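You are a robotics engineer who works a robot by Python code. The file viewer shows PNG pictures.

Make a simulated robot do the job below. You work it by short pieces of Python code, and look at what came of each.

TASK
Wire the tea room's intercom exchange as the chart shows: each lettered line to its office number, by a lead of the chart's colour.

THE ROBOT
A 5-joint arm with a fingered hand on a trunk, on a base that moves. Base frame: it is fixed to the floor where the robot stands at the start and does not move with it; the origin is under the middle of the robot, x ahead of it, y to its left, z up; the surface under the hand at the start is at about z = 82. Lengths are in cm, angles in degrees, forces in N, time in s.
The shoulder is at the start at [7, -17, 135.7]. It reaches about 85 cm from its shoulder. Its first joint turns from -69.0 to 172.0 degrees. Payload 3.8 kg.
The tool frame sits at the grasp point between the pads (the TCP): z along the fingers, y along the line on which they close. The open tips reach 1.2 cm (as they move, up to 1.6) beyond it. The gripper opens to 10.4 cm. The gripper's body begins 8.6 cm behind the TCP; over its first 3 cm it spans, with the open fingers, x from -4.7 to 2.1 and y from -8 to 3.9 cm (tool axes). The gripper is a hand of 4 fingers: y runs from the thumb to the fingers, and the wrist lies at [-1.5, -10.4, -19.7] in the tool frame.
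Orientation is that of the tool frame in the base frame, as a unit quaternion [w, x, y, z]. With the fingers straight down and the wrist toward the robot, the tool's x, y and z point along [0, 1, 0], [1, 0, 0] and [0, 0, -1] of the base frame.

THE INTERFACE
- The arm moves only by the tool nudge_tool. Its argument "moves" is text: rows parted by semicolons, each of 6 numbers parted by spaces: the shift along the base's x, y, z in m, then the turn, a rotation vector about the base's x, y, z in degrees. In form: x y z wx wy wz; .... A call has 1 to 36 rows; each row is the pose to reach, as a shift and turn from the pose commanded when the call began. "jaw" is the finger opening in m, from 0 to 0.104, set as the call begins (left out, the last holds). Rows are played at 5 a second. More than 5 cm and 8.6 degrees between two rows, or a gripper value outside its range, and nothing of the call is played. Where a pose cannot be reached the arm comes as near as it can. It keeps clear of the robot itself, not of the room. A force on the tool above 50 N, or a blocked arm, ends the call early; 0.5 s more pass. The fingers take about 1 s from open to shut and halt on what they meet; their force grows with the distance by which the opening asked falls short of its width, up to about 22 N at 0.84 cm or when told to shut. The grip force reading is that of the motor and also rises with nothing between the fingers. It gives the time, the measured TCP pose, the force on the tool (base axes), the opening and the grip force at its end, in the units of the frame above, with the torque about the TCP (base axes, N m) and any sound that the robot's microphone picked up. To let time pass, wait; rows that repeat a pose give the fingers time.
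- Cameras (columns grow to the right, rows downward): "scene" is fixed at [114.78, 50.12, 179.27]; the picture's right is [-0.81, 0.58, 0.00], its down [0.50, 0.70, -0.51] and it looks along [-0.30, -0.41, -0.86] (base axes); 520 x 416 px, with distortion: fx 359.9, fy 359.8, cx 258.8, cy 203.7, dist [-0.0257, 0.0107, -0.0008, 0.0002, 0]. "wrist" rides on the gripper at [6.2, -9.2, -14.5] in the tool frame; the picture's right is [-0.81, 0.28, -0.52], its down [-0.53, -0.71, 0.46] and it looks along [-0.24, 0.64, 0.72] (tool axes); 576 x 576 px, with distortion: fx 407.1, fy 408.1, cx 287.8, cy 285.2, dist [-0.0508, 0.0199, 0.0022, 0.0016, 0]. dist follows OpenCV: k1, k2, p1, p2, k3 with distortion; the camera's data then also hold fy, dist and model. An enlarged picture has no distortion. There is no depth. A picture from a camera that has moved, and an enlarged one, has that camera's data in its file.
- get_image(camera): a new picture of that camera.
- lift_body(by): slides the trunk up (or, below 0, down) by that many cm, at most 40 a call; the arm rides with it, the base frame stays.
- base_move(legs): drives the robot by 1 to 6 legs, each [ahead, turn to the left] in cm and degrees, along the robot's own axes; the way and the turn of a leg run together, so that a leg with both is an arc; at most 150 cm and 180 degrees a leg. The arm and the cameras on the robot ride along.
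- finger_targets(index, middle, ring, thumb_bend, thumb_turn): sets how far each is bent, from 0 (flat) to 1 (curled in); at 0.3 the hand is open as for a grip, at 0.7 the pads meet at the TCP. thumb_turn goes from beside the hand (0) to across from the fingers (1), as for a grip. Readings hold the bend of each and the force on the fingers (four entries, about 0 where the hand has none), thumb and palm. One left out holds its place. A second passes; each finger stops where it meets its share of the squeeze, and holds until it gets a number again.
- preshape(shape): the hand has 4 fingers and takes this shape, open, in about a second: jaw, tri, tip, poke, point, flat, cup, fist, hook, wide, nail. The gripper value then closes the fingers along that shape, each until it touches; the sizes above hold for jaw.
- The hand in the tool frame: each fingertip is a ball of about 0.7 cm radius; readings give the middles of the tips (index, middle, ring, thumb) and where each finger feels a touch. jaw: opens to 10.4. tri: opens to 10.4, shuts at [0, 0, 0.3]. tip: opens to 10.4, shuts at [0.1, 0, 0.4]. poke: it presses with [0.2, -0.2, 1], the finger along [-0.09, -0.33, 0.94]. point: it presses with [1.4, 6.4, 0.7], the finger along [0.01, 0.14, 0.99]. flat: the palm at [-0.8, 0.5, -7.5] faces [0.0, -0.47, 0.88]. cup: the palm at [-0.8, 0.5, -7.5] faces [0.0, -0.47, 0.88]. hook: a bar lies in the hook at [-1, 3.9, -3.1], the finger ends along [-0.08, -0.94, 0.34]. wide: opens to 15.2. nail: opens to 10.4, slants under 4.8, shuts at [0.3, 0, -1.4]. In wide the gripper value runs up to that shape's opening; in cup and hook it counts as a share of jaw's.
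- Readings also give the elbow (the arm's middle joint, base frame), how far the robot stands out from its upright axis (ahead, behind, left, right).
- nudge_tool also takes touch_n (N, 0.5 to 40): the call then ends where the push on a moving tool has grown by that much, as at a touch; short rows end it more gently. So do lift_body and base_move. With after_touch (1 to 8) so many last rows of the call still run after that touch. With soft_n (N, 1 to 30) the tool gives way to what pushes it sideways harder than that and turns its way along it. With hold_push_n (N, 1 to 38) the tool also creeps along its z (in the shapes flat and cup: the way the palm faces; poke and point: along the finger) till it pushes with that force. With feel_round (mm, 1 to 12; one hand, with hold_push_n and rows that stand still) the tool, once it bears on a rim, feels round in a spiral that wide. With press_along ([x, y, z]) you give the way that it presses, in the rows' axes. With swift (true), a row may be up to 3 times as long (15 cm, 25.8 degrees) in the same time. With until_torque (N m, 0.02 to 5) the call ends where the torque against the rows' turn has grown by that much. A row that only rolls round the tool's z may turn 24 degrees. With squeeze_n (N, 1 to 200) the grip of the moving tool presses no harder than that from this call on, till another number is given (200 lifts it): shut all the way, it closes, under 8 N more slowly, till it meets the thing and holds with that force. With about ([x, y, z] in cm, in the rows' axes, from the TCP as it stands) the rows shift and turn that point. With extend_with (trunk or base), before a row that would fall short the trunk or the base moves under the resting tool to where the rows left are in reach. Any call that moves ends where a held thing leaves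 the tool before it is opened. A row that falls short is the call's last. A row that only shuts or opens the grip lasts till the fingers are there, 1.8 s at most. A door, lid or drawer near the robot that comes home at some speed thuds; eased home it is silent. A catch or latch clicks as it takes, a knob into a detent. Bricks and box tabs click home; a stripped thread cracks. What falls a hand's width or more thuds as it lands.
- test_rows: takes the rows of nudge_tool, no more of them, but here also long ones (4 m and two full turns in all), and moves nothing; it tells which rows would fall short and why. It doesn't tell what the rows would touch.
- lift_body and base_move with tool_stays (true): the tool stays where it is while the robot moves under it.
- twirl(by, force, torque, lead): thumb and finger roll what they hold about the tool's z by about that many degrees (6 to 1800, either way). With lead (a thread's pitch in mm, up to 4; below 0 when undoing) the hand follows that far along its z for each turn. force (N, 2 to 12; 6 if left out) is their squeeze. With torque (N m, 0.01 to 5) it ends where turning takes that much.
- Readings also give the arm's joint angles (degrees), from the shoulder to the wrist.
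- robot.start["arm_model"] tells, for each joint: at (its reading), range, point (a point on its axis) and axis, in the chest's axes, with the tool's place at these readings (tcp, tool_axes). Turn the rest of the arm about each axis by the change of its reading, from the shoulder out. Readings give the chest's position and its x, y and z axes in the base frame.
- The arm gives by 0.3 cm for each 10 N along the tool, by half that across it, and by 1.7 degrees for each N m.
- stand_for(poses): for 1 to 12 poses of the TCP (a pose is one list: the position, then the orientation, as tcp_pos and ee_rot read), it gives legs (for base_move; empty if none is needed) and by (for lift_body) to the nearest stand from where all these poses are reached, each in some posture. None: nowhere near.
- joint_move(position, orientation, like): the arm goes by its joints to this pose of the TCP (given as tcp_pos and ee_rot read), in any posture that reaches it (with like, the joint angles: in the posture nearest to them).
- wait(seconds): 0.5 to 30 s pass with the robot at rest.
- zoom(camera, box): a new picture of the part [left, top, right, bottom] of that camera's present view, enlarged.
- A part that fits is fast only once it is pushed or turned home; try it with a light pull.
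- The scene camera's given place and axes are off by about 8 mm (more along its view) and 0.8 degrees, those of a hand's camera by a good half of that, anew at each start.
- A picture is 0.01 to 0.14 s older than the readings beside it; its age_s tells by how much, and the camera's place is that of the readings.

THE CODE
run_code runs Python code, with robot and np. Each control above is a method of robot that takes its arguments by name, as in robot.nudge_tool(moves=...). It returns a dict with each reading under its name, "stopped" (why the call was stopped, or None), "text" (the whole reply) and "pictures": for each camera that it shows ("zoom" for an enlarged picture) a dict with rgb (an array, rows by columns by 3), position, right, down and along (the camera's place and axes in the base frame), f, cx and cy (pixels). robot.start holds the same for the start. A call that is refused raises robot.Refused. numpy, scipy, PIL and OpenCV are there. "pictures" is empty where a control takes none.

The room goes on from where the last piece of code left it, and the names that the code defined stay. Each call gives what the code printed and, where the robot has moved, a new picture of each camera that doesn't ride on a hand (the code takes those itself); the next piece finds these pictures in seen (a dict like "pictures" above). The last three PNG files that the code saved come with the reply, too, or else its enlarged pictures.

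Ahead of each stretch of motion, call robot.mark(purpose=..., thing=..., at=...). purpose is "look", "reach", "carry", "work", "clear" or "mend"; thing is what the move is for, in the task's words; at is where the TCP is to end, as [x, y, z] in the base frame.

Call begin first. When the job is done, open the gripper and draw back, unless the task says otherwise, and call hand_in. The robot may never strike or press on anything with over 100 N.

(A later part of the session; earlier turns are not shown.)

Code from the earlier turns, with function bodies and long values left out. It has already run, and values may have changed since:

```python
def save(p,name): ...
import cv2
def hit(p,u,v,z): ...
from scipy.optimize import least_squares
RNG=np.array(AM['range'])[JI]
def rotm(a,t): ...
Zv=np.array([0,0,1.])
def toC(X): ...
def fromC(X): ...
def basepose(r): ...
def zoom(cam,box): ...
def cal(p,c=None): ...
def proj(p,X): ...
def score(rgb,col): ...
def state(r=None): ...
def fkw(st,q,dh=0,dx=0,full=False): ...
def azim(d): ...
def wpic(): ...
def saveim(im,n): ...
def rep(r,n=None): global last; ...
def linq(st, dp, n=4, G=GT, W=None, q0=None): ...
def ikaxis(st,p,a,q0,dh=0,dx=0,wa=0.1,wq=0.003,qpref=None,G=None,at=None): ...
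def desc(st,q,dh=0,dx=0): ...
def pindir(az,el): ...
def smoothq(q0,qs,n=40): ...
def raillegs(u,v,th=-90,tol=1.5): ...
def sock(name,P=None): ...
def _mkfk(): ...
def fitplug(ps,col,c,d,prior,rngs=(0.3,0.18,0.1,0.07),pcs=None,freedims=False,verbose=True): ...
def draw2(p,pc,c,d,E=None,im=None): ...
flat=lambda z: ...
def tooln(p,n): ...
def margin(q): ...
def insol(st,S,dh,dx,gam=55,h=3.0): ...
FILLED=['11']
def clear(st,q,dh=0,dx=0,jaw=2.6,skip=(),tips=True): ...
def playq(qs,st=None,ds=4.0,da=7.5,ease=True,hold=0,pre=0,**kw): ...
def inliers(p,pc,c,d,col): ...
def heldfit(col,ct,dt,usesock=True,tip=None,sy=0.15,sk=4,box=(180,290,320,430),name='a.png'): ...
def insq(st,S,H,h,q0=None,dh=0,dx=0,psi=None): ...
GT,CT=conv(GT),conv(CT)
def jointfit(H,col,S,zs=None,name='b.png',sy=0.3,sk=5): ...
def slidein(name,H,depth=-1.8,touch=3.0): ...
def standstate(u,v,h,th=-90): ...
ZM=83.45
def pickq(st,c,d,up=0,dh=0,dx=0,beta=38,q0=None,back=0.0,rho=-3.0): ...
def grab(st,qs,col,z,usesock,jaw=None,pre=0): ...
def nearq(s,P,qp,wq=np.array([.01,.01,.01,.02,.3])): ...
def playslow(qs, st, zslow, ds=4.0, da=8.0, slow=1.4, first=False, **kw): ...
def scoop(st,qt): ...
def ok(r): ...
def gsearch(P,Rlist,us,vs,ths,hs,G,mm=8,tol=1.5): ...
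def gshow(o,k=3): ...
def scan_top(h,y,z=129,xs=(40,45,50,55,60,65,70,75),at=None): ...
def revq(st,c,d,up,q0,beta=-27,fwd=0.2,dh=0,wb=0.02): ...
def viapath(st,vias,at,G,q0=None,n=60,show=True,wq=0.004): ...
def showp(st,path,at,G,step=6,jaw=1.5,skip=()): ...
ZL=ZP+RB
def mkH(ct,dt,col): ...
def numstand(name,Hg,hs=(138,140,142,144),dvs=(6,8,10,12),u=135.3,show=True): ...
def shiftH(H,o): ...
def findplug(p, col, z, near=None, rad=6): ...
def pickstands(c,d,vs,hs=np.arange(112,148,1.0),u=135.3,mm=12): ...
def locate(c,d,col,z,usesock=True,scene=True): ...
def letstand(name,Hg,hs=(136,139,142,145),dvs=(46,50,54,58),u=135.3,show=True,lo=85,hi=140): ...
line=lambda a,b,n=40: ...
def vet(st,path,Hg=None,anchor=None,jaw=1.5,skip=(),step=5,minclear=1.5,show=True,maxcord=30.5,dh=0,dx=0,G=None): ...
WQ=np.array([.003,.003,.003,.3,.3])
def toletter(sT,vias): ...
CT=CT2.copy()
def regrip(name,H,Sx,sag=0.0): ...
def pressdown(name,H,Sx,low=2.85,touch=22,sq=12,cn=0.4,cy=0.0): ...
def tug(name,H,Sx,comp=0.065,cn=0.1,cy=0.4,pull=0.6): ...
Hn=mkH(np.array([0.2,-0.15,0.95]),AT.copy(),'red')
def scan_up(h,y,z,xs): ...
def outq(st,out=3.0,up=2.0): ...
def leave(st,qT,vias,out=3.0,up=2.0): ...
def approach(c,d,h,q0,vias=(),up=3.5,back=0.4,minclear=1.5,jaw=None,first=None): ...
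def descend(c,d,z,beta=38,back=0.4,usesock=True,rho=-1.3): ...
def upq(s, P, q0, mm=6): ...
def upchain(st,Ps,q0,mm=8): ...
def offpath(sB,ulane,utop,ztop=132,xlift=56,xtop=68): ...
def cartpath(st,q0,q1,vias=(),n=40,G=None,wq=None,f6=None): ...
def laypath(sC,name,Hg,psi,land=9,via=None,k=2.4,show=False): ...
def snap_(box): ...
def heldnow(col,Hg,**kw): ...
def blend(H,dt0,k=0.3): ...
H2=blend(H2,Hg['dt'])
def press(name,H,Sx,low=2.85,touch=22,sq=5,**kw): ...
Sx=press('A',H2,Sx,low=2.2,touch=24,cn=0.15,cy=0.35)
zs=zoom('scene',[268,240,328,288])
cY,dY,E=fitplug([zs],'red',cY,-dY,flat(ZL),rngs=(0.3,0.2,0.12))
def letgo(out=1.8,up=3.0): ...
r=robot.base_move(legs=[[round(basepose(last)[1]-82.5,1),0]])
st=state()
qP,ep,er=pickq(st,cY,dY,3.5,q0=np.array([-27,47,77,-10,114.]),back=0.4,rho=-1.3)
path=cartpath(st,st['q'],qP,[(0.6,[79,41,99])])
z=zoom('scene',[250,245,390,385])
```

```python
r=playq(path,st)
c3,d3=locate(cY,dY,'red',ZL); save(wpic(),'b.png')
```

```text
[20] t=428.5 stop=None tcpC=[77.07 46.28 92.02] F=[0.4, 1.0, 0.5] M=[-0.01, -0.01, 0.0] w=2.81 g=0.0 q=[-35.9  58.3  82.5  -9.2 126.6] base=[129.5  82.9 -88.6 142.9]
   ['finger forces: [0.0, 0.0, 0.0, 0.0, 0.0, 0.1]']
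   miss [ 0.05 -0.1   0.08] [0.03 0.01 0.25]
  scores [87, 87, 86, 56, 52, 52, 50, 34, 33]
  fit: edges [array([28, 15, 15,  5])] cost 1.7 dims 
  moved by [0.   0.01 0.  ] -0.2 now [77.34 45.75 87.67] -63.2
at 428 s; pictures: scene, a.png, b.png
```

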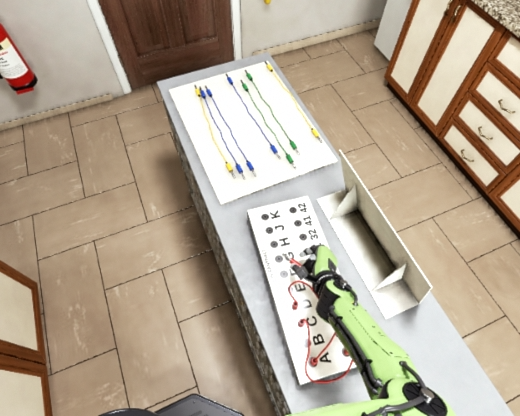

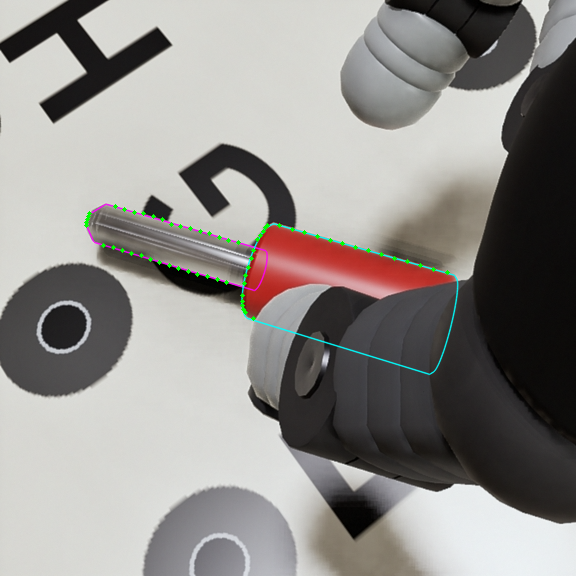

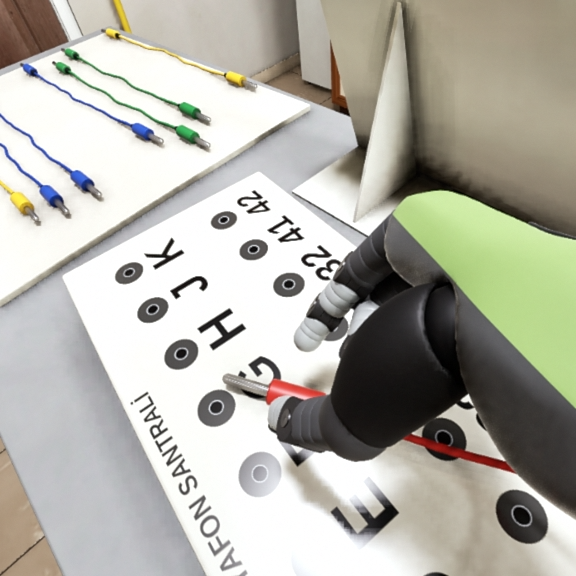

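```python
st,qs=descend(c3,d3,ZL)
ct,dt=grab(st,qs,'red',ZL,True,jaw=0.026); Hg=mkH(ct,dt,'red')
ub,vb,th,hb=basepose(last)
def numstand(name,Hg,hs=(138,140,142,144),dvs=(6,8,10,12),u=135.3,th=-90,show=True):
    S=sock(name); sv=toC(S)[1]; gam=90-np.degrees(np.arctan2(Hg['dt'][2],Hg['dt'][0])); out=[]
    for h in hs:
        for dv in dvs:
            s=standstate(u,sv+dv,h,th); o=[x for x in insol(s,S,0,0,gam,4.4) if -25<=x[0]<=60]
            if not o: continue
            qq=[insq(s,S,Hg,hh,psi=o[0][0]) for hh in (2.2,-1.6)]
            m=min(margin(x[0]) for x in qq); cl=clear(s,qq[1][0],jaw=1.5,skip=(name,),tips=False)
            out.append((h,float(round(sv+dv,1)),float(o[0][0]),round(m),float(round(max(x[2] for x in qq),1)),cl,qq[1][0].round()))
    if show:
        for x in out: print('  ',x)
    return out
o=numstand('13',Hg,hs=(143,),dvs=(4,6,8,10,12),u=ub,th=th)
```

```text
from 3.58 side 0.16 [-28.  49.  75.  -7. 117.] [ 1.3  1.6 -0.2] ('panel', 0.6, 13) margin 38
[17] t=431.9 stop=stopped in row 15: the force on the tool changed by as much as was asked; the commanded pose now lies on the row's line, as far along as the tool got tcpC=[76.83 46.19 88.3 ] F=[0.1, 0.1, 3.1] M=[-0.02, 0.06, 0.0] w=2.66 g=0.0 q=[-28.2  49.3  74.3  -6.9 116.6] base=[129.5  82.9 -88.6 142.9]
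   ['finger forces: [1.8, 0.1, 0.1, 0.1, 0.1, 0.0]', 'touch: [[-0.52, 2.0, 1.06], -, -, -]', "stopped in row 15: the force on the tool changed by as much as was asked; the commanded pose now lies on the row's line, as far along as the tool got"]
[[0.02, 1.91, 0.41], [-0.84, -0.36, -4.7], [-2.55, -0.76, -5.56], [0.03, -2.11, 0.34]]
  grip point over the axis -0.13 rho -2.4
[5] t=433.4 stop=None tcpC=[76.91 46.15 88.2 ] F=[-2.0, -1.2, 5.1] M=[-0.06, 0.09, 0.01] w=1.14 g=8.2 q=[-27.9  49.   73.9  -6.8 116.2] base=[129.5  82.9 -88.5 142.9]
   ['mean force: [-2.34, -0.14, 5.79]', 'finger forces: [10.8, 0.0, 0.0, 0.0, 6.8, 0.1]', 'touch: [[-0.07, 0.93, 0.54], -, -, [-0.12, -0.76, 0.39]]']
   miss [-0.1   0.06  0.05] [0.03 0.03 0.02]
[[0.03, 1.11, 0.3], [-0.87, -0.32, -5.12], [-2.6, -0.65, -5.88], [0.0, -1.32, 0.26]] contacts outward [0.25 0.18]
  sockets ['32', '41', '42', 'H', 'J', 'K'] noise [-0.14  0.31 -0.01 -0.01  0.05 -0.06] max res 0.004
  scores [92, 91, 51, 42, 42, 41, 39, 35, 32, 21]
  fit: edges [array([28, 19, 15,  5])] cost 2.5 dims 
  in hand [ 0.2  -0.12  0.89] [ 0.79 -0.05  0.61] angle 37.7 height -0.02 0.004
  depth -0.18
   (143, 65.3, 12.0, 14, 0.0, ('D', 3.0, 10), array([ -36.,   44.,   90., -101.,   78.]))
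   (143, 67.3, 10.0, 12, 0.0, ('D', 3.1, 9), array([ -32.,   44.,   88., -103.,   76.]))
   (143, 69.3, 8.0, 9, 0.0, ('panel', 3.2, 7), array([ -26.,   43.,   84., -105.,   74.]))
   (143, 71.3, 6.0, 7, 0.0, ('panel', 3.2, 7), array([ -21.,   42.,   80., -107.,   73.]))
   (143, 73.3, 2.0, 5, 0.0, ('panel', 3.2, 7), array([ -14.,   41.,   74., -109.,   71.]))
at 433 s; pictures: scene, b.png
```

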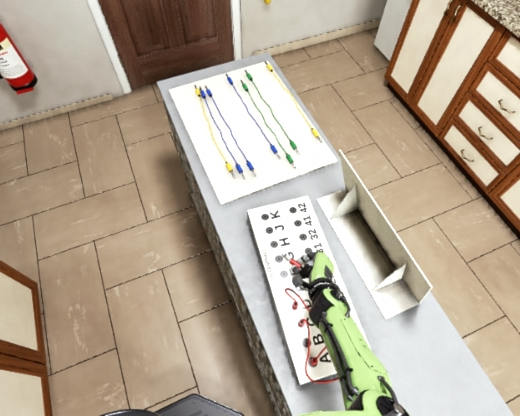

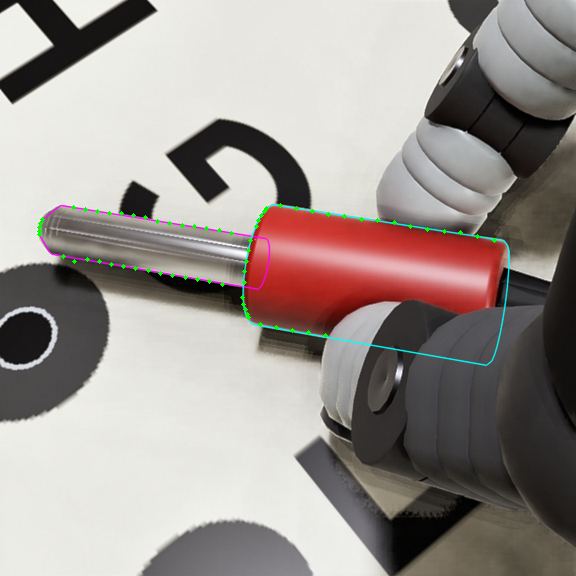

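```python
S=sock('13'); st=state(); q0=st['q']
q1=linq(st,[0,0,2.5],1)[0]
qm,ep,ea=ikaxis(st,fromC([72.5,58,99]),pindir(-85,-45),np.array([-30,55,95,-75,100.]),wa=0.03,wq=0.01,at=Hg['dt']); print(qm.round(),ea)
p1=smoothq(q0,[q1]+cartpath(st,q1,qm,[(0.45,[74.5,49,96])],n=6)); good=vet(st,p1,Hg,'A',maxcord=33.5,minclear=0.3)
sT=standstate(ub+0.4,67,hb,th); sT['q']=qm; vet(sT,[qm],Hg,'A',maxcord=33.5,step=1)
```

```text
[-43.  67. 112. -88. 111.] 5.479528795002323
    [-33.  55.  81. -11. 123.] [77.1 45.8 90.2] az-58 el-1 ('panel', 2.5, 0) m 33  tip3.3 cord26
    [-38.  62.  88. -20. 121.] [76.3 46.3 92.1] az-55 el-10 ('panel', 4.4, 6) m 28  tip4.4 cord26
    [-42.  69.  94. -29. 120.] [75.5 47.2 93.8] az-53 el-20 ('panel', 6.0, 6) m 24  tip5.4 cord26
    [-47.  74. 100. -39. 118.] [74.9 48.3 95.3] az-52 el-30 ('panel', 7.3, 6) m 19  tip6.1 cord26
    [-49.  77. 105. -51. 117.] [74.2 49.9 96.5] az-55 el-38 ('panel', 8.5, 6) m 17  tip6.7 cord25
    [-49.  77. 109. -64. 115.] [73.4 52.1 97.8] az-64 el-44 ('D', 9.0, 6) m 17  tip7.6 cord24
    [-47.  72. 112. -77. 113.] [72.9 55.  98.6] az-76 el-48 ('D', 9.5, 6) m 19  tip8.2 cord23
    [-43.  67. 112. -88. 111.] [72.5 58.  99. ] az-90 el-49 ('12', 9.3, 6) m 23  tip8.5 cord21
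  vet {'cl': 0.3, 'cord': 26.2, 'tip': 1.3, 'dq': 2.6, 'm': 16.8} OK
    [-43.  67. 112. -88. 111.] [72.9 42.1 99. ] az-90 el-49 ('panel', 10.6, 6) m 23  tip8.5 cord32
  vet {'cl': 10.6, 'cord': 32.3, 'tip': 8.5, 'dq': 0.0, 'm': 23.3} OK
at 433 s; pictures: none, as the robot has not moved
```

```python
robot.mark(purpose='carry',thing='red lead, plug for office 13',at=list(np.round(S+Zv*7,1)))
r=playq(p1,st,squeeze_n=14); ok(r)
try:
    r=robot.base_move(legs=[[round(basepose(last)[1]-67,1),0]],tool_stays=True); rep(r)
except robot.Refused as e: print('refused',e)
print(desc(state(),state()['q']))
```

```text
[12] t=436.3 stop=None tcpC=[72.98 58.03 99.5 ] F=[0.5, 1.2, 0.2] M=[0.01, -0.02, 0.01] w=1.02 g=6.3 q=[-43.   66.7 112.5 -88.4 111.8] base=[129.5  82.9 -88.6 142.9]
   ['finger forces: [5.3, 0.0, 0.0, 0.1, 5.4, 0.0]', 'touch: [[0.07, 0.68, 0.47], -, -, [0.01, -0.81, 0.46]]']
   miss [ 0.04  0.31 -0.15] [-0.35 -0.08  0.02]
[None] t=437.5 stop=None tcpC=[72.93 58.13 99.54] F=[-0.4, 0.0, -0.2] M=[-0.06, 0.01, 0.04] w=0.96 g=6.6 q=[-46.   68.2 113.3 -88.1 114.8] base=[129.5  82.1 -88.6 142.9]
   ['finger forces: [5.5, 0.0, 0.0, 0.1, 5.7, 0.0]', 'touch: [[-0.02, 0.59, 0.44], -, -, [-0.02, -0.79, 0.4]]', 'cut short: leg 1']
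q=[-46.  68. 113. -88. 115.] tcp=[73.1 57.9 99.6] pin=[-0.05 -0.67 -0.74] y=[-0.9  -0.29  0.32] wrist=[ 89.  60. 115.] elbow=[ 81.  81. 132.] cam=[ 88.  53. 108.]
at 438 s; pictures: scene
```

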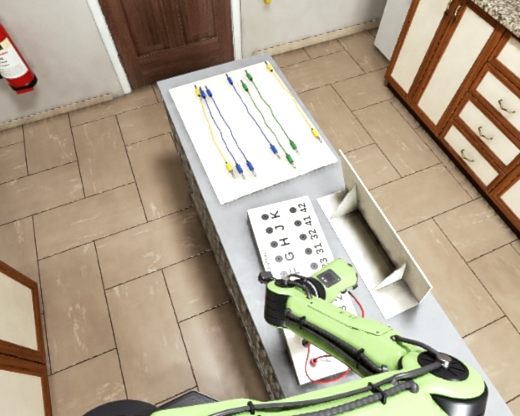

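```python
r=robot.base_move(legs=[[round(basepose(last)[1]-67,1),0]]); rep(r); ok(r)
def tonumber(st,name,Hg,psi,vias,h1=4.5):
    S=sock(name); qa,ep,ea=insq(st,S,Hg,2.0,psi=psi); assert ea<1.5
    qh,ep,ea=ikaxis(st,S+Zv*h1+fromC([0,-0.8,0]),-Zv,qa,wa=0.01,wq=0.01,G=Hg['Gt'],at=Hg['dt'])
    return smoothq(st['q'],cartpath(st,st['q'],qh,vias,n=6)+[qa])
st=state(); p2=tonumber(st,'13',Hg,10,[(0.5,[72.5,52,99])]); assert vet(st,p2,Hg,'A',maxcord=33.5)
r=playq(p2,st); ok(r); print(r['fingertips'])
H=heldnow('red',Hg); print('tip - socket',toC(H['tip']-S),toC(H['d'])); save(wpic(),'c.png')
H2=jointfit(H,'red',S,sy=0.12); H2['col']='red'; print('tip - socket',toC(H2['tip']-S),toC(H2['d']),H2['ct'],H2['dt'])
```

```text
[None] t=439.4 stop=None tcpC=[73.26 42.76 99.48] F=[0.9, -1.0, 0.1] M=[0.03, 0.02, 0.03] w=0.96 g=6.4 q=[-46.1  68.2 113.2 -88.  115. ] base=[129.8  66.8 -88.6 142.9]
   ['finger forces: [5.5, 0.0, 0.0, 0.0, 5.8, 0.0]', 'touch: [[0.02, 0.63, 0.48], -, -, [-0.14, -0.82, 0.34]]']
    [-49.  68. 114. -91. 109.] [72.6 45.9 98.9] az-91 el-57 ('panel', 10.6, 6) m 17  tip8.0 cord30
    [-50.  68. 114. -94. 103.] [72.5 48.8 99. ] az-94 el-65 ('panel', 10.7, 6) m 16  tip7.7 cord28
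    [-51.  66. 114. -97.  97.] [72.5 51.7 99. ] az-98 el-72 ('D', 10.6, 6) m 15  tip7.5 cord26
    [ -51.   63.  113. -100.   91.] [72.7 54.2 98.7] az-105 el-78 ('D', 9.8, 6) m 15  tip7.1 cord24
    [ -49.   60.  111. -102.   86.] [73.1 56.6 98.1] az-114 el-83 ('D', 9.0, 7) m 13  tip6.4 cord22
    [ -47.   56.  109. -105.   81.] [73.8 58.6 97.3] az-138 el-87 ('12', 7.6, 6) m 10  tip5.5 cord21
    [ -44.   53.  106. -107.   77.] [74.4 60.5 96.3] az132 el-88 ('12', 5.8, 6) m 8  tip4.5 cord19
    [ -43.   50.  101. -102.   78.] [74.3 61.4 93.8] az128 el-90 ('12', 3.3, 6) m 13  tip2.0 cord17
  vet {'cl': 3.3, 'cord': 30.9, 'tip': 2.0, 'dq': 1.4, 'm': 8.3} OK
[8] t=441.4 stop=None tcpC=[74.49 60.62 94.09] F=[-0.1, 0.5, 0.2] M=[-0.02, -0.02, 0.0] w=0.96 g=5.9 q=[ -42.9   50.1  101.3 -102.4   77.9] base=[129.7  66.9 -88.6 142.9]
   ['finger forces: [5.5, 0.0, 0.0, 0.0, 5.7, 0.0]', 'touch: [[0.04, 0.58, 0.53], -, -, [-0.1, -0.8, 0.32]]']
   miss [-0.13 -0.12  0.03] [ 0.15 -0.1   0.08]
[[0.03, 1.11, 0.3], [-0.95, -0.19, -5.8], [-2.51, -0.41, -6.6], [-0.02, -1.35, 0.28]]
  sockets ['22', '23'] noise [-0.04 -0.12 -0.1  -0.01  0.   -0.01] max res 0.005
  scores [92, 92, 92, 92, 92, 91, 38, 32, 31, 31]
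  fit: edges [array([28, 17, 15,  5])] cost 1.8 dims 
  in hand [ 0.1 -0.1  1.1] [ 0.79 -0.06  0.61] angle 37.4
tip - socket [-0.04  0.08  2.04] [ 0.02  0.   -1.  ]
    -0.35 92 15 [-0.01  0.06  2.05] [ 0.02  0.   -1.  ] [ 0.1  -0.12  1.07]
    0 92 15 [-0.02  0.06  2.05] [ 0.02  0.   -1.  ] [ 0.1  -0.12  1.07]
    0.35 92 14 [-0.02  0.07  2.04] [ 0.02  0.   -1.  ] [ 0.1  -0.11  1.08]
tip - socket [-0.02  0.06  2.05] [ 0.02  0.   -1.  ] [ 0.1  -0.12  1.07] [ 0.79 -0.06  0.61]
at 441 s; pictures: scene, a.png, c.png, b.png
```

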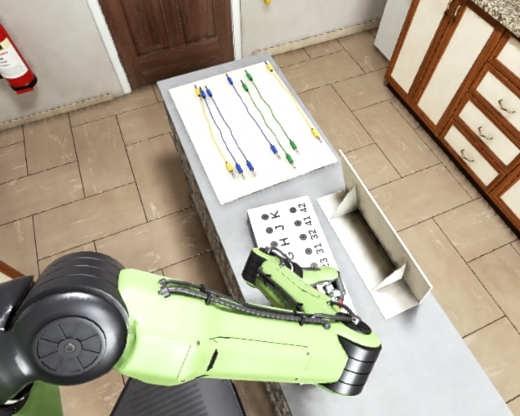

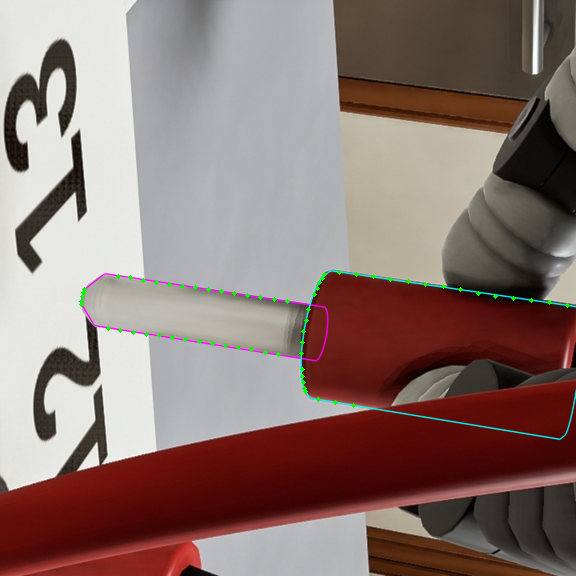

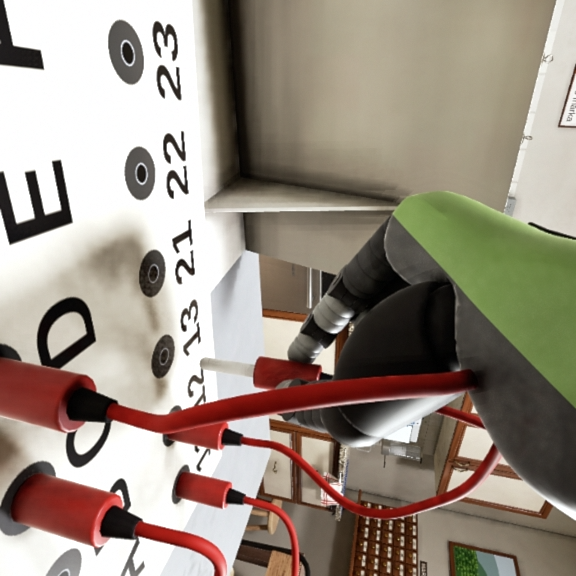

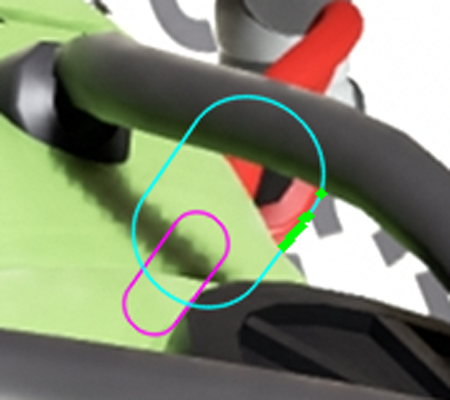

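```python
def heldnow(col,Hg,**kw):
    ft=last['fingertips']; ct=Hg['ct'].copy(); gy=(ft[0][1]+ft[3][1])/2; ct[1]=(ct[1]+gy)/2-0.09
    H=heldfit(col,ct,Hg['dt'],sy=0.05,**kw); H['col']=col; return H
H2=shiftH(H2,-0.13); print(toC(H2['tip']-S))
robot.mark(purpose='work',thing='red plug into office 13',at=list(np.round(S+Zv*3.5,1)))
Sx=slidein('13',H2,depth=-1.55,touch=6.0)
```

```text
[ 0.08 -0.03  2.07]
  path [ -38.   47.   96. -104.   78.] [ -32.   44.   87. -103.   77.] err 0.0 margin 11
[13] t=444.5 stop=None tcpC=[74.52 60.75 90.64] F=[-2.3, -1.0, 2.5] M=[0.04, 0.08, -0.02] w=0.77 g=13.9 q=[ -32.2   44.    87.8 -102.9   77.2] base=[129.8  66.9 -88.6 142.9]
   ['finger forces: [11.9, 0.0, 0.0, 0.1, 10.6, 0.1]', 'touch: [[0.3, 0.58, 0.5], -, -, [-0.15, -0.68, 0.45]]']
[[0.36, 1.0, 0.4], [-0.95, -0.19, -5.8], [-2.51, -0.41, -6.6], [0.08, -1.24, 0.35]]
  sockets ['22', '23'] noise [ 0.05  0.03  0.05 -0.   -0.    0.01] max res 0.003
  gap 1.38 pinch - socket [-0.14 -0.49  3.28]
at 445 s; pictures: scene, a.png
```

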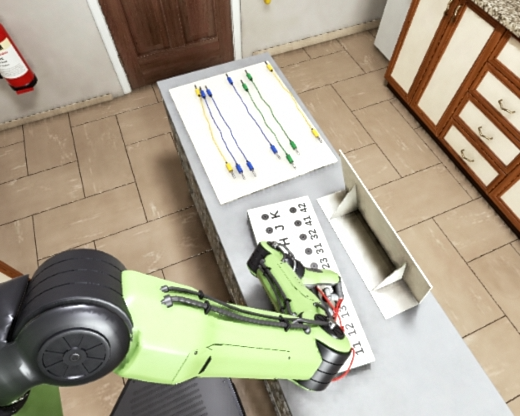

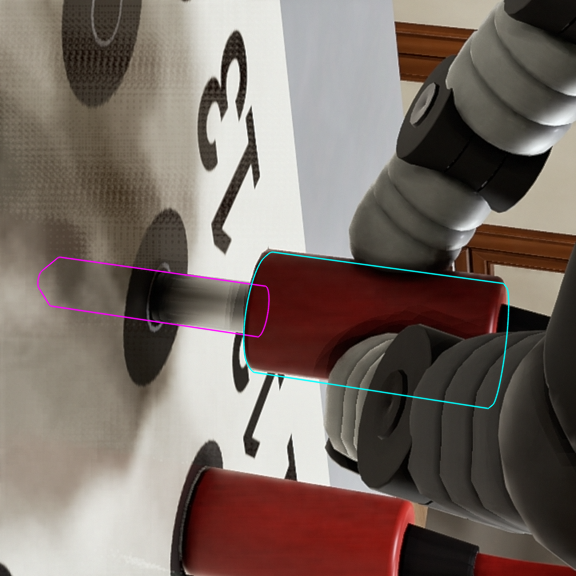

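```python
def finish(name,H2,Sx,low,cn,cy,comp,touch=24):
    S=sock(name); Sx=regrip(name,H2,Sx,sag=-0.1); t,R=tooln(Sx['w'],Sx['n']); o_=t+R@CT-S
    assert np.hypot(*o_[:2])<0.7 and 1.0<Sx['gap']<2.2
    Sx=press(name,H2,Sx,low=low,touch=touch,cn=cn,cy=cy)
    return Sx
Sx=finish('13',H2,Sx,2.7,0.15,0.1,0.04)
```

```text
path [ -36.   46.   92. -103.   78.] [ -39.   47.   96. -103.   79.] err 0.0 margin 12
[5] t=446.7 stop=None tcpC=[74.7  61.41 92.41] F=[-0.6, 0.7, -0.1] M=[-0.06, -0.01, 0.02] w=2.09 g=0.1 q=[ -38.7   46.9   95.6 -102.8   78.3] base=[129.7  66.9 -88.6 142.9]
   ['finger forces: [0.0, 0.0, 0.0, 0.0, 0.1, 0.0]']
   miss [ 0.16  0.32 -0.12] [ 0.25 -0.35 -0.18]
  sockets ['22'] noise [ 0.01 -0.03 -0.04  0.   -0.    0.  ] max res 0.001
  gap 1.38 pinch - socket [-0.01  0.06  5.15]
  path [ -38.   47.   95. -103.   78.] [ -38.   47.   95. -103.   78.] err 0.0 margin 12
[6] t=448.4 stop=None tcpC=[74.51 61.27 92.27] F=[-1.3, 0.0, 1.2] M=[0.03, -0.02, -0.01] w=0.18 g=5.0 q=[ -38.5   46.9   95.4 -102.8   78.2] base=[129.7  66.9 -88.6 142.9]
   ['mean force: [-0.26, -0.3, 1.0]', 'finger forces: [5.2, 0.1, 0.0, 0.0, 4.8, 0.0]', 'touch: [[0.18, 0.29, 0.36], -, -, [0.06, -0.42, 0.3]]']
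   miss [-0.13  0.11 -0.06] [0.06 0.03 0.09]
[[0.13, 0.76, 0.38], [-0.8, -0.42, -5.36], [-2.56, -0.63, -6.24], [0.02, -0.99, 0.29]]
[10] t=450.7 stop=None tcpC=[74.7  60.95 90.62] F=[-3.3, 2.7, 16.7] M=[0.06, 0.11, 0.02] w=0.21 g=4.6 q=[ -31.5   43.5   86.8 -103.6   77. ] base=[130.   67.  -88.6 142.9]
   ['finger forces: [15.7, 0.0, 0.0, 0.1, 4.2, 0.0]', 'touch: [[0.32, 0.69, 0.62], -, -, [-0.09, -0.22, 0.27]]', 'heard: snap']
   miss [-0.04 -0.07  0.7 ] [0.6  0.28 0.11]
[[0.13, 0.86, 0.55], [-0.79, -0.26, -5.73], [-2.45, -0.45, -6.37], [-0.31, -0.73, 0.2]]
  sockets ['22'] noise [-0.01  0.01  0.03 -0.01  0.   -0.  ] max res 0.001
  gap 0.18 pinch - socket [ 0.17 -0.27  3.38]
  force back,y -2.7 3.4 offset back,y 0.31 -0.12
at 451 s; pictures: scene, a.png
```

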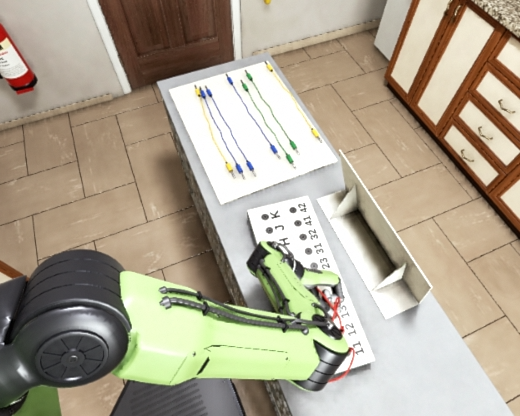

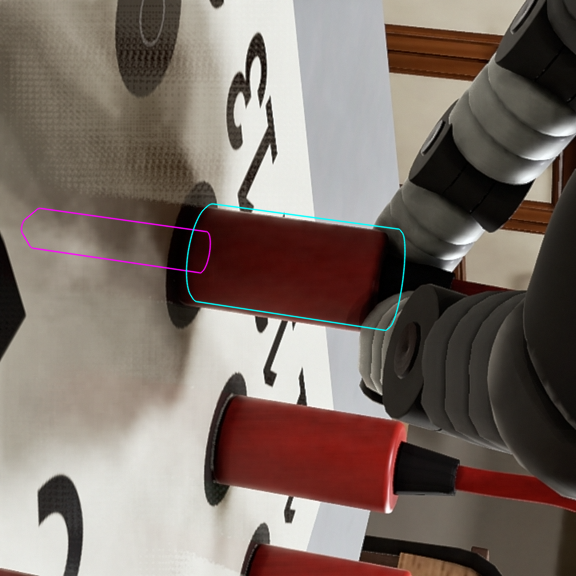

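```python
St=tug('13',H2,Sx,comp=0.04,cn=0.15,cy=0.1); FILLED.append('13')
def findplug(p,col,z,near=None,rad=6,az=-90):
    pc=cal(p); m=score(cv2.GaussianBlur(p['rgb'],(0,0),1),col); m=(m>0.45*np.percentile(m,99.5)).astype(np.uint8)
    D=cv2.distanceTransform(m,cv2.DIST_L2,5)
    if near is not None:
        uv=proj(pc,near)[0]; ppc=pc['f']/np.linalg.norm(near-pc['position']); yy,xx=np.mgrid[:m.shape[0],:m.shape[1]]; D=D*(np.hypot(xx-uv[0],yy-uv[1])<rad*ppc)
    n_,lab=cv2.connectedComponents((D>0.6*D.max()).astype(np.uint8)); k=lab[np.unravel_index(D.argmax(),D.shape)]; yy,xx=np.nonzero(lab==k)
    P=np.array([hit(pc,a,b,z) for a,b in zip(xx[::3],yy[::3])]); c=P.mean(0); d=np.linalg.svd(P-c)[2][0]; d[2]=0; d/=np.linalg.norm(d); res=[]
    if d@pindir(az,0)<0: d=-d
    for a in (-14,-7,0,7,14):
        try: cc,dd,E=fitplug([p],col,c,rotm(Zv,np.radians(a))@d,flat(z),rngs=(0.35,0.2,0.12),verbose=False); res.append((inliers(p,pc,cc,dd,col),cc,dd,E))
        except Exception as e: pass
    res.sort(key=lambda x:-x[0]); s_,c,d,E=res[0]; print('  found',toC(c).round(2),'az',round(azim(toC(d)),1),[round(x[0]) for x in res]); return c,d,E
zs=zoom('scene',[180,62,250,118]); im=None; FP={}
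for i,col,P in ((4,'blue',[67.2,-33,ZM]),(6,'blue',[76.3,-29.6,ZM]),(7,'blue',[79.6,-30,ZM]),(8,'yellow',[81.5,-31.7,ZM])):
    c,d,E=findplug(zs,col,ZM,near=fromC(P),rad=1.6); FP[i]=(c,d); im=draw2(zs,cal(zs),c,d,None,im)
saveim(im,'a.png')
for u in (130,135): print(u); pickstands(*FP[4],np.arange(-16,44,4.0),u=u,hs=np.arange(104,148,1.0))
```

```text
[6] t=452.6 stop=None tcpC=[74.44 61.23 91.61] F=[-0.3, 1.1, -0.2] M=[-0.01, 0.01, -0.02] w=0.0 g=2.9 q=[ -35.9   45.5   92.3 -103.1   77.7] base=[129.7  67.  -88.6 143. ]
   ['mean force: [-0.18, 1.34, -0.04]', 'finger forces: [2.3, 0.1, 0.0, 0.0, 2.1, 0.0]', 'touch: [[0.39, 0.29, 0.5], -, -, [0.41, -0.24, 0.48]]']
   miss [-0.17  0.04 -0.54] [-0.42 -0.26 -0.16]
  sockets ['22'] noise [-0.05 -0.19 -0.06 -0.    0.   -0.  ] max res 0.002
  gap 0.14 pinch - socket [ 0.01 -0.04  4.37]
  found [ 66.91 -32.89  83.45] az -89.2 [115, 115, 20, 19, 16]
  found [ 76.49 -29.53  83.45] az -88.0 [107, 106, 29, 23, 20]
  found [ 78.92 -29.85  83.45] az -91.5 [100, 99, 43, 29, 24]
  found [ 80.34 -31.51  83.45] az -91.6 [66, 36, 28, 18, 17]
130
   v4 h131 (129-136) m24 q[-32.  63.  82. -32. 148.]
   v8 h139 (136-143) m51 q[ -8.  45.  57. -22. 121.]
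   v12 h142 (139-144) m34 q[  9.  38.  36. -13. 108.]
   v16 h141 (139-141) m23 q[ 20.  37.  25. -10. 101.]
   v20 h138 (138-138) m23 q[ 26.  37.  25. -15.  98.]
   v24 h135 (135-135) m14 q[ 36.  36.  16. -15.  92.]
   v28 h130 (130-130) m20 q[ 40.  36.  22. -24.  89.]
   v32 h124 (124-124) m20 q[ 49.  36.  22. -31.  84.]
   v36 h114 (110-115) m23 q[ 59.  37.  25. -42.  78.]
135
   v-4 h145 (144-145) m21 q[ -4.  42.  23.  10. 117.]
   v0 h141 (133-144) m42 q[-12.  47.  44.  -5. 125.]
at 453 s; pictures: scene, b.png, a.png
```

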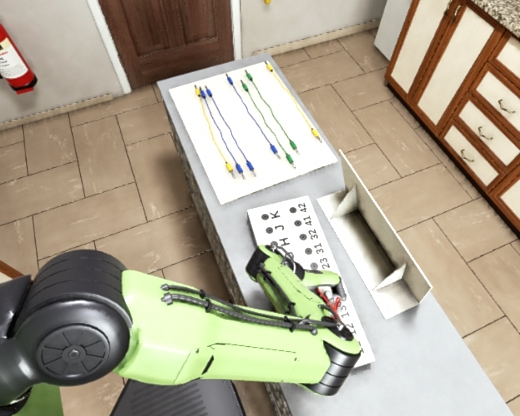

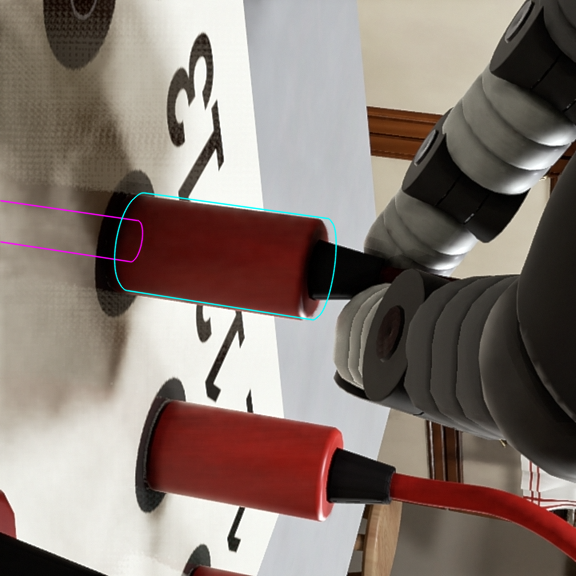

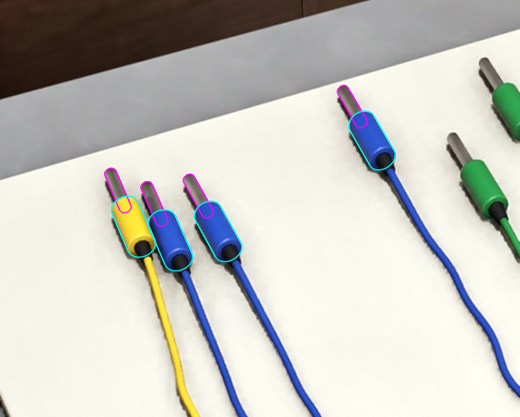

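```python
o=letstand('B',Hn,hs=(132,136,140),dvs=(44,47,50,53),u=130,hi=150)
st=state(); qT=np.array([-12,50,78,-35,122.]); print(desc(st,qT))
q1=outq(st,3.0,2.5); qT=nearq(st,[72,66.9-42,101],qT,WQ); print(qT.round())
path=leave(st,qT,[(0.3,[74,48,100])],3.0,2.5); vet(st,path,jaw=2.6,skip=('13',),minclear=0.5)
```

```text
(132, 111.7, 122.0, 32, 0.0, ('A', 0.4, 7), array([-19.,  48., 105., -33., -10.]))
   (132, 114.7, 114.0, 36, 0.0, ('A', 0.5, 7), array([ -9.,  41., 102., -39., -17.]))
   (132, 117.7, 112.0, 41, 0.0, ('A', 0.5, 7), array([ -2.,  36.,  97., -41., -22.]))
   (136, 108.7, 134.0, 31, 0.0, ('A', 0.3, 8), array([-26.,  50.,  99., -15., -12.]))
   (136, 111.7, 122.0, 39, 0.0, ('A', 0.4, 7), array([-17.,  42.,  98., -26., -17.]))
   (136, 114.7, 116.0, 42, 0.0, ('A', 0.4, 7), array([ -9.,  37.,  94., -31., -22.]))
   (136, 117.7, 114.0, 47, 0.0, ('A', 0.5, 7), array([ -2.,  33.,  89., -33., -26.]))
   (140, 108.7, 128.0, 40, 0.0, ('A', 0.3, 8), array([-21.,  42.,  92., -13., -20.]))
   (140, 111.7, 122.0, 46, 0.0, ('A', 0.4, 8), array([-14.,  37.,  90., -19., -23.]))
   (140, 114.7, 118.0, 50, 0.0, ('A', 0.4, 7), array([ -7.,  33.,  86., -23., -26.]))
   (140, 117.7, 116.0, 53, 0.0, ('A', 0.4, 7), array([ -1.,  30.,  81., -24., -30.]))
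q=[-12.  50.  78. -35. 122.] tcp=[71.9 20.2 95.8] pin=[ 0.13 -0.99  0.02] y=[-0.99 -0.13  0.03] wrist=[ 81.  35. 110.] elbow=[ 87.  61. 121.] cam=[ 81.  26. 111.]
[-39.  79.  95. -35. 122.]
    [ -38.   52.  105. -105.   77.] [74.6 56.2 95.6] az-123 el-84 ('D', 5.8, 6) m 10 
    [-49.  61. 114. -97.  82.] [74.4 53.6 97.7] az-87 el-81 ('D', 7.6, 6) m 17 
    [-58.  74. 119. -89.  87.] [74.1 49.7 99.7] az-63 el-80 ('D', 10.5, 6) m 8 
    [-64.  87. 119. -80.  94.] [ 73.8  44.7 100.2] az-43 el-79 ('panel', 12.3, 6) m 2 
    [-63.  95. 113. -68. 103.] [ 73.1  36.9 100.5] az-47 el-70 ('panel', 12.4, 6) m 3 
    [-57.  94. 106. -55. 112.] [ 72.6  31.3 100.6] az-48 el-55 ('chart', 11.3, 13) m 9 
    [-51.  92. 100. -42. 118.] [ 71.9  27.  101.4] az-49 el-42 ('chart', 9.9, 13) m 15 
    [-39.  79.  95. -35. 122.] [ 72.   24.9 101. ] az-58 el-23 ('chart', 9.2, 15) m 27 
  vet {'cl': 3.9, 'cord': 0.0, 'tip': 99.0, 'dq': 3.3, 'm': 2.0} BAD
at 453 s; pictures: none, as the robot has not moved
```

```python
def leave(st,qT,vias,out=3.0,up=2.0,f6=None):
    q1=outq(st,out,up); return smoothq(st['q'],[q1]+cartpath(st,q1,qT,vias,n=8,f6=f6))
qT=np.array([-10,49,80,-37,120.])
path=leave(st,qT,[(0.35,[74,44,96.5])],3.0,2.0,f6=lambda a:a**1.3); good=vet(st,path,jaw=2.6,skip=('13',),minclear=0.5)
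print([clear(standstate(130,v,143),qT) for v in (60,50,40,30)])
```

```text
[ -35.   50.  102. -105.   79.] [74.7 55.8 94.4] az-118 el-82 ('D', 5.0, 6) m 10 
    [-38.  56. 109. -97.  86.] [74.3 49.  96. ] az-94 el-70 ('panel', 7.8, 6) m 18 
    [-36.  60. 109. -86.  93.] [74.  42.  96.5] az-84 el-57 ('panel', 8.2, 6) m 29 
    [-32.  60. 105. -75. 100.] [73.7 35.7 96.4] az-80 el-43 ('panel', 8.1, 6) m 34 
    [-27.  59. 100. -64. 106.] [73.5 30.4 96.5] az-78 el-31 ('panel', 8.3, 6) m 39 
    [-22.  56.  94. -55. 111.] [73.4 25.8 96.4] az-78 el-19 ('panel', 8.3, 6) m 44 
    [-16.  53.  87. -46. 116.] [73.3 21.7 96.3] az-79 el-8 ('panel', 9.2, 6) m 50 
    [-10.  49.  80. -37. 120.] [73.3 18.1 96.2] az-81 el2 ('panel', 10.1, 13) m 52 
  vet {'cl': 3.6, 'cord': 0.0, 'tip': 99.0, 'dq': 2.4, 'm': 8.0} OK
[('chart', 12.3, 16), ('table', 13.0, 6), ('table', 13.0, 6), ('table', 13.0, 6)]
at 453 s; pictures: none, as the robot has not moved
```

```python
assert good
robot.mark(purpose='clear',thing='red plug in office 13',at=list(np.round(fkw(st,qT)[0],1)))
r=playq(path,st,pre=2,jaw=0.026)
cP,dP=FP[4]
robot.mark(purpose='reach',thing='blue lead for line B',at=list(np.round(cP+Zv*0.7,1)))
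r=robot.base_move(legs=raillegs(130,7)); rep(r)
z=zoom('scene',[250,260,400,400]); save(z,'c.png')
def besttrunk(c,d,q0,hs,pref):
    st=state(); out=[]
    for h in hs:
        s=dict(st); s['c']=st['c']+Zv*(h-st['c'][2]); q,ep,er=pickq(s,c,d,0,q0=np.array(q0,float),back=0.4,rho=-1.3)
        out.append((np.linalg.norm(er)+0.12*abs(h-pref)+max(0,18-margin(q))*0.2,h,q,er))
    _,h,q,er=min(out,key=lambda x:x[0]); print('  trunk',h,q.round(),er.round(1),round(margin(q))); return h,q
h,q=besttrunk(cP,dP,[-15,50,62,-24,128],np.arange(130,144,1.0),136)
approach(cP,dP,h,q)
c3,d3=locate(cP,dP,'blue',ZM,usesock=False)
```

```text
[18] t=458.1 stop=None tcpC=[73.51 18.31 96.99] F=[-0.1, -0.3, 0.5] M=[0.01, 0.01, 0.02] w=2.52 g=0.0 q=[-10.3  49.2  80.5 -37.3 120.4] base=[129.8  67.  -88.6 143. ]
   ['finger forces: [0.0, 0.1, 0.0, 0.0, 0.0, 0.1]']
   miss [ 0.18 -0.13  0.08] [-0.14 -0.05  0.  ]
[None] t=461.6 stop=None tcpC=[ 73.06 -40.19  97.07] F=[-0.4, 0.0, 0.3] M=[0.0, -0.02, -0.01] w=2.52 g=0.0 q=[-10.3  49.2  80.5 -37.3 120.4] base=[130.6   6.9 -90.  142.9]
   ['finger forces: [0.0, 0.0, 0.0, 0.0, 0.0, 0.0]']
  trunk 136.0 [-16.  50.  67. -26. 128.] [-0.1 -0.1  0. ] 44
  pre-pick [-22.  56.  76. -31. 136.] [-1.2 -0.4  0.4]
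  vet {'cl': 10.6, 'cord': 0.0, 'tip': 99.0, 'dq': 0.4, 'm': 36.4} OK
[4] t=462.9 stop=None tcpC=[ 67.01 -32.19  94.59] F=[0.9, 0.4, -0.1] M=[0.03, -0.01, -0.02] w=2.52 g=0.2 q=[-21.9  56.2  75.9 -31.6 136.2] base=[130.4   6.9 -90.  142.9]
   ['finger forces: [0.0, 0.0, 0.0, 0.0, 0.0, 0.1]']
   miss [ 0.01 -0.03  0.02] [-0.02 -0.18 -0.09]
[None] t=464.3 stop=None tcpC=[ 67.13 -32.26  87.72] F=[0.1, 0.0, 0.6] M=[0.01, -0.05, 0.0] w=2.52 g=0.0 q=[-21.2  55.5  75.2 -31.3 135.3] base=[130.6   6.9 -90.  136.2]
   ['finger forces: [0.0, 0.0, 0.1, 0.0, 0.1, 0.0]']
  scores [78, 78, 78, 78, 78, 43, 36, 35, 19]
  fit: edges [array([28, 12, 13,  5])] cost 1.4 dims 
  moved by [-0.13 -0.23  0.  ] 0.3 now [ 66.78 -33.11  83.45] -88.9
at 464 s; pictures: scene, c.png, a.png
```

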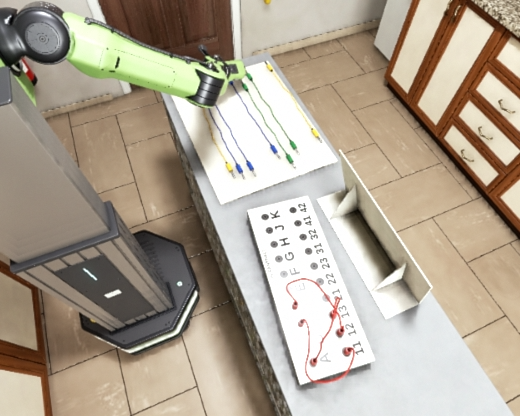

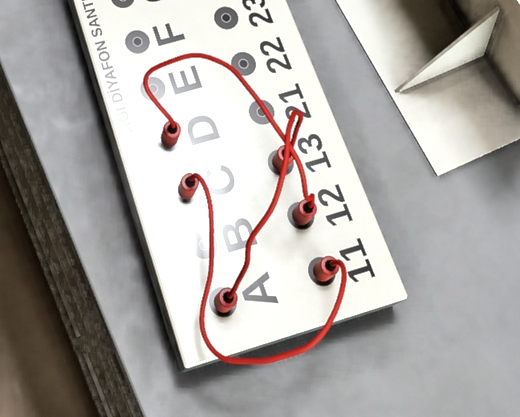

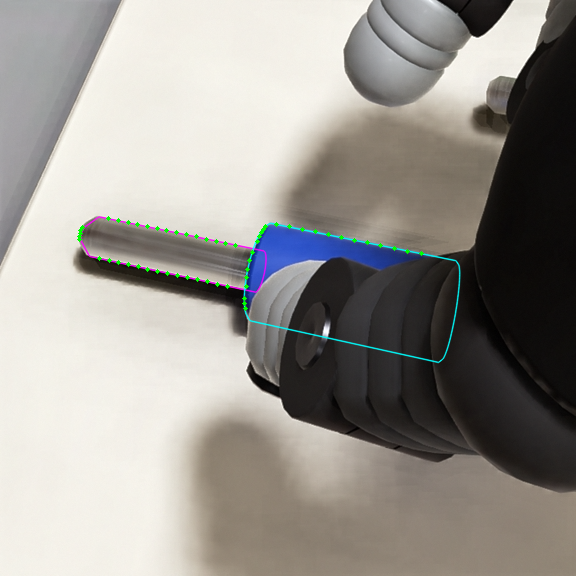

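```python
st,qs=descend(c3,d3,ZM,usesock=False)
ct,dt=grab(st,qs,'blue',ZM,False,jaw=0.026); Hg=mkH(ct,dt,'blue')
s=standstate(130.6,0,136.2)
for P in ([66.5,-44,95],[66,-48,100],[66,-52,105],[66,-56,110],[65.5,-60,118],[65.5,-62,126],[66,-64,130],[70,-68,132],[76,-73,132]):
    q,e,el=upq(s,P,np.array([10,55,40,35,160.]),8); print(P,q.round(),round(e,1),round(el))
```

```text
from 3.54 side 0.22 [-14.  49.  65. -25. 127.] [-0.2 -0.1  0. ] ('table', 0.9, 13) margin 45
[17] t=467.7 stop=stopped in row 14: the force on the tool changed by as much as was asked; the commanded pose now lies on the row's line, as far along as the tool got tcpC=[ 66.67 -32.31  84.2 ] F=[-0.6, 0.0, 0.9] M=[0.03, 0.04, -0.03] w=2.57 g=0.1 q=[-14.5  49.6  65.2 -25.  127. ] base=[130.6   6.9 -90.  136.2]
   ['finger forces: [1.1, 0.0, 0.0, 0.0, 0.0, 0.0]', 'touch: [[-0.46, 2.09, 1.06], -, -, -]', "stopped in row 14: the force on the tool changed by as much as was asked; the commanded pose now lies on the row's line, as far along as the tool got"]
[[0.01, 2.03, 0.37], [-0.79, -0.23, -4.79], [-2.48, -0.74, -5.5], [0.06, -2.13, 0.34]]
  grip point over the axis -0.02 rho -0.9
[5] t=469.1 stop=None tcpC=[ 66.83 -32.12  84.04] F=[0.0, 0.2, 3.3] M=[-0.05, -0.04, -0.01] w=0.97 g=8.1 q=[-14.8  49.6  65.2 -24.8 127.3] base=[130.6   6.9 -90.  136.2]
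   ['mean force: [0.16, 0.09, 3.62]', 'finger forces: [7.7, 0.0, 0.0, 0.0, 9.4, 0.0]', 'touch: [[0.12, 0.78, 0.5], -, -, [-0.12, -0.79, 0.6]]']
   miss [0.08 0.16 0.08] [-0.26 -0.15 -0.06]
[[0.09, 1.21, 0.44], [-0.78, -0.27, -5.27], [-2.47, -0.67, -6.03], [0.11, -1.15, 0.26]] contacts outward [0.03 0.41]
  scores [86, 86, 86, 86, 45, 44, 42, 34, 31, 16]
  fit: edges [array([28, 14, 14,  5])] cost 1.0 dims 
  in hand [0.26 0.03 0.97] [ 0.79 -0.    0.61] angle 37.5 height 0.0 0.01
  depth -0.16
[66.5, -44, 95] [ 10.  45.  14.  55. 159.] 0.0 56
[66, -48, 100] [ 16.  46.  14.  56. 158.] 0.0 62
[66, -52, 105] [ 22.  46.  14.  56. 157.] 0.0 69
[66, -56, 110] [ 30.  46.  14.  54. 154.] 0.0 74
[65.5, -60, 118] [ 39.  46.  14.  52. 151.] 0.0 82
[65.5, -62, 126] [ 46.  46.  16.  51. 150.] 0.0 90
[66, -64, 130] [ 46.  47.  26.  42. 151.] 0.0 90
[70, -68, 132] [ 47.  43.  33.  34. 147.] 0.0 90
[76, -73, 132] [ 52.  36.  32.  32. 140.] 0.0 90
at 469 s; pictures: scene, b.png
```

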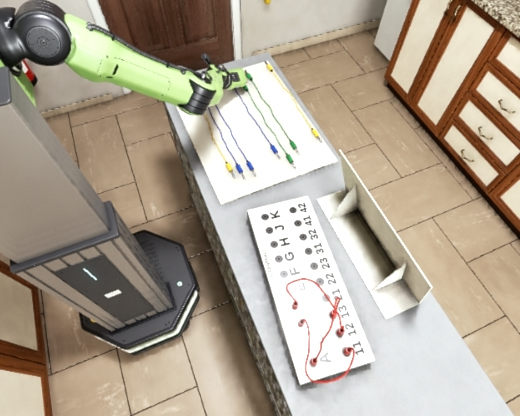

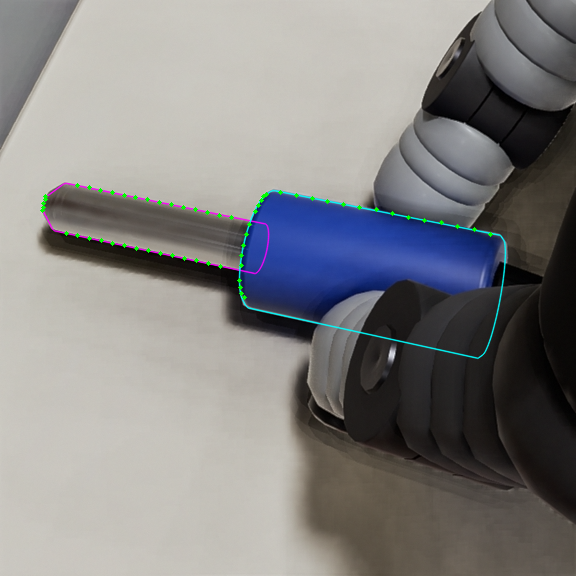

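```python
def scoop1(Hg,u1,x1,z1,el1=55,run=True):
    st=state(); p,R=fkw(st,st['q']); u0,v0,z0=toC(p+R@GT); vb=basepose(last)[1]; v1=vb-x1
    qs=[linq(st,[0,0,2.0],1)[0]]
    for f,el in ((0.4,18),(0.72,38),(1,el1)):
        P=[u0+(u1-u0)*f,v0+(v1-v0)*f,z0+(z1-z0)*f]
        def fn(q):
            p,R=fkw(st,q); return np.r_[(p+R@GT-fromC(P))*3,(R@Hg['dt']-pindir(-88,el))*1.2,(q-qs[-1])*0.002]
        lo=RNG[:,0]+8; hi=RNG[:,1]-8; lo[2]=14; hi[1]=78
        qs.append(least_squares(fn,np.clip(qs[-1],lo+0.1,hi-0.1),bounds=(lo,hi)).x)
    path=smoothq(st['q'],qs); good=vet(st,path,Hg,minclear=-1,step=8)
    if run:
        assert good; r=playq(path,st,ds=3.5,squeeze_n=20); ok(r); print(r['fingertips'])
    return path
robot.mark(purpose='carry',thing='blue lead, plug for line B',at=list(np.round(sock('B')+Zv*7,1)))
p1=scoop1(Hg,66.2,48,105)
z=zoom('scene',[205,70,325,166]); save(z,'a.png'); H=heldnow('blue',Hg,usesock=False,name='b.png')
```

```text
[-21.  57.  70. -23. 142.] [ 64.9 -32.9  88.2] az-90 el6 ('table', 5.0, 0) m 30  tip2.0
    [-23.  61.  70.  -7. 156.] [ 67.3 -36.4  92.4] az-87 el20 ('table', 8.0, 13) m 16  tip7.3
    [-19.  61.  61.  12. 162.] [ 67.3 -38.1  95.9] az-86 el31 ('table', 10.3, 13) m 10  tip11.6
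    [-12.  61.  50.  30. 164.] [ 66.2 -39.  100.3] az-83 el42 ('table', 14.0, 13) m 8  tip16.8
    [ -1.  57.  38.  45. 164.] [ 66.2 -41.1 105. ] az-83 el56 ('table', 16.6, 16) m 8  tip22.2
  vet {'cl': 0.7, 'cord': 0.0, 'tip': -2.8, 'dq': 2.5, 'm': 8.0} OK
[11] t=471.8 stop=None tcpC=[ 65.86 -40.64 105.17] F=[0.4, 0.5, -0.3] M=[0.03, -0.02, -0.02] w=0.92 g=8.6 q=[ -0.7  56.8  38.9  44.3 163.9] base=[130.6   6.8 -90.  136.4]
   ['finger forces: [8.0, 0.1, 0.1, 0.0, 7.8, 0.0]', 'touch: [[-0.02, 0.86, 0.5], -, -, [0.07, -0.73, 0.39]]']
   miss [ 0.04 -0.3   0.02] [ 0.12 -0.    0.1 ]
[[0.09, 1.21, 0.44], [-0.78, -0.22, -5.84], [-2.61, -0.36, -6.62], [0.11, -1.15, 0.26]]
  scores [94, 93, 92, 92, 92, 43, 41, 38, 37, 34]
  fit: edges [array([28, 18, 15,  5])] cost 1.6 dims 
  in hand [ 0.18 -0.05  0.94] [ 0.77 -0.01  0.64] angle 39.6
at 472 s; pictures: scene, a.png, b.png
```

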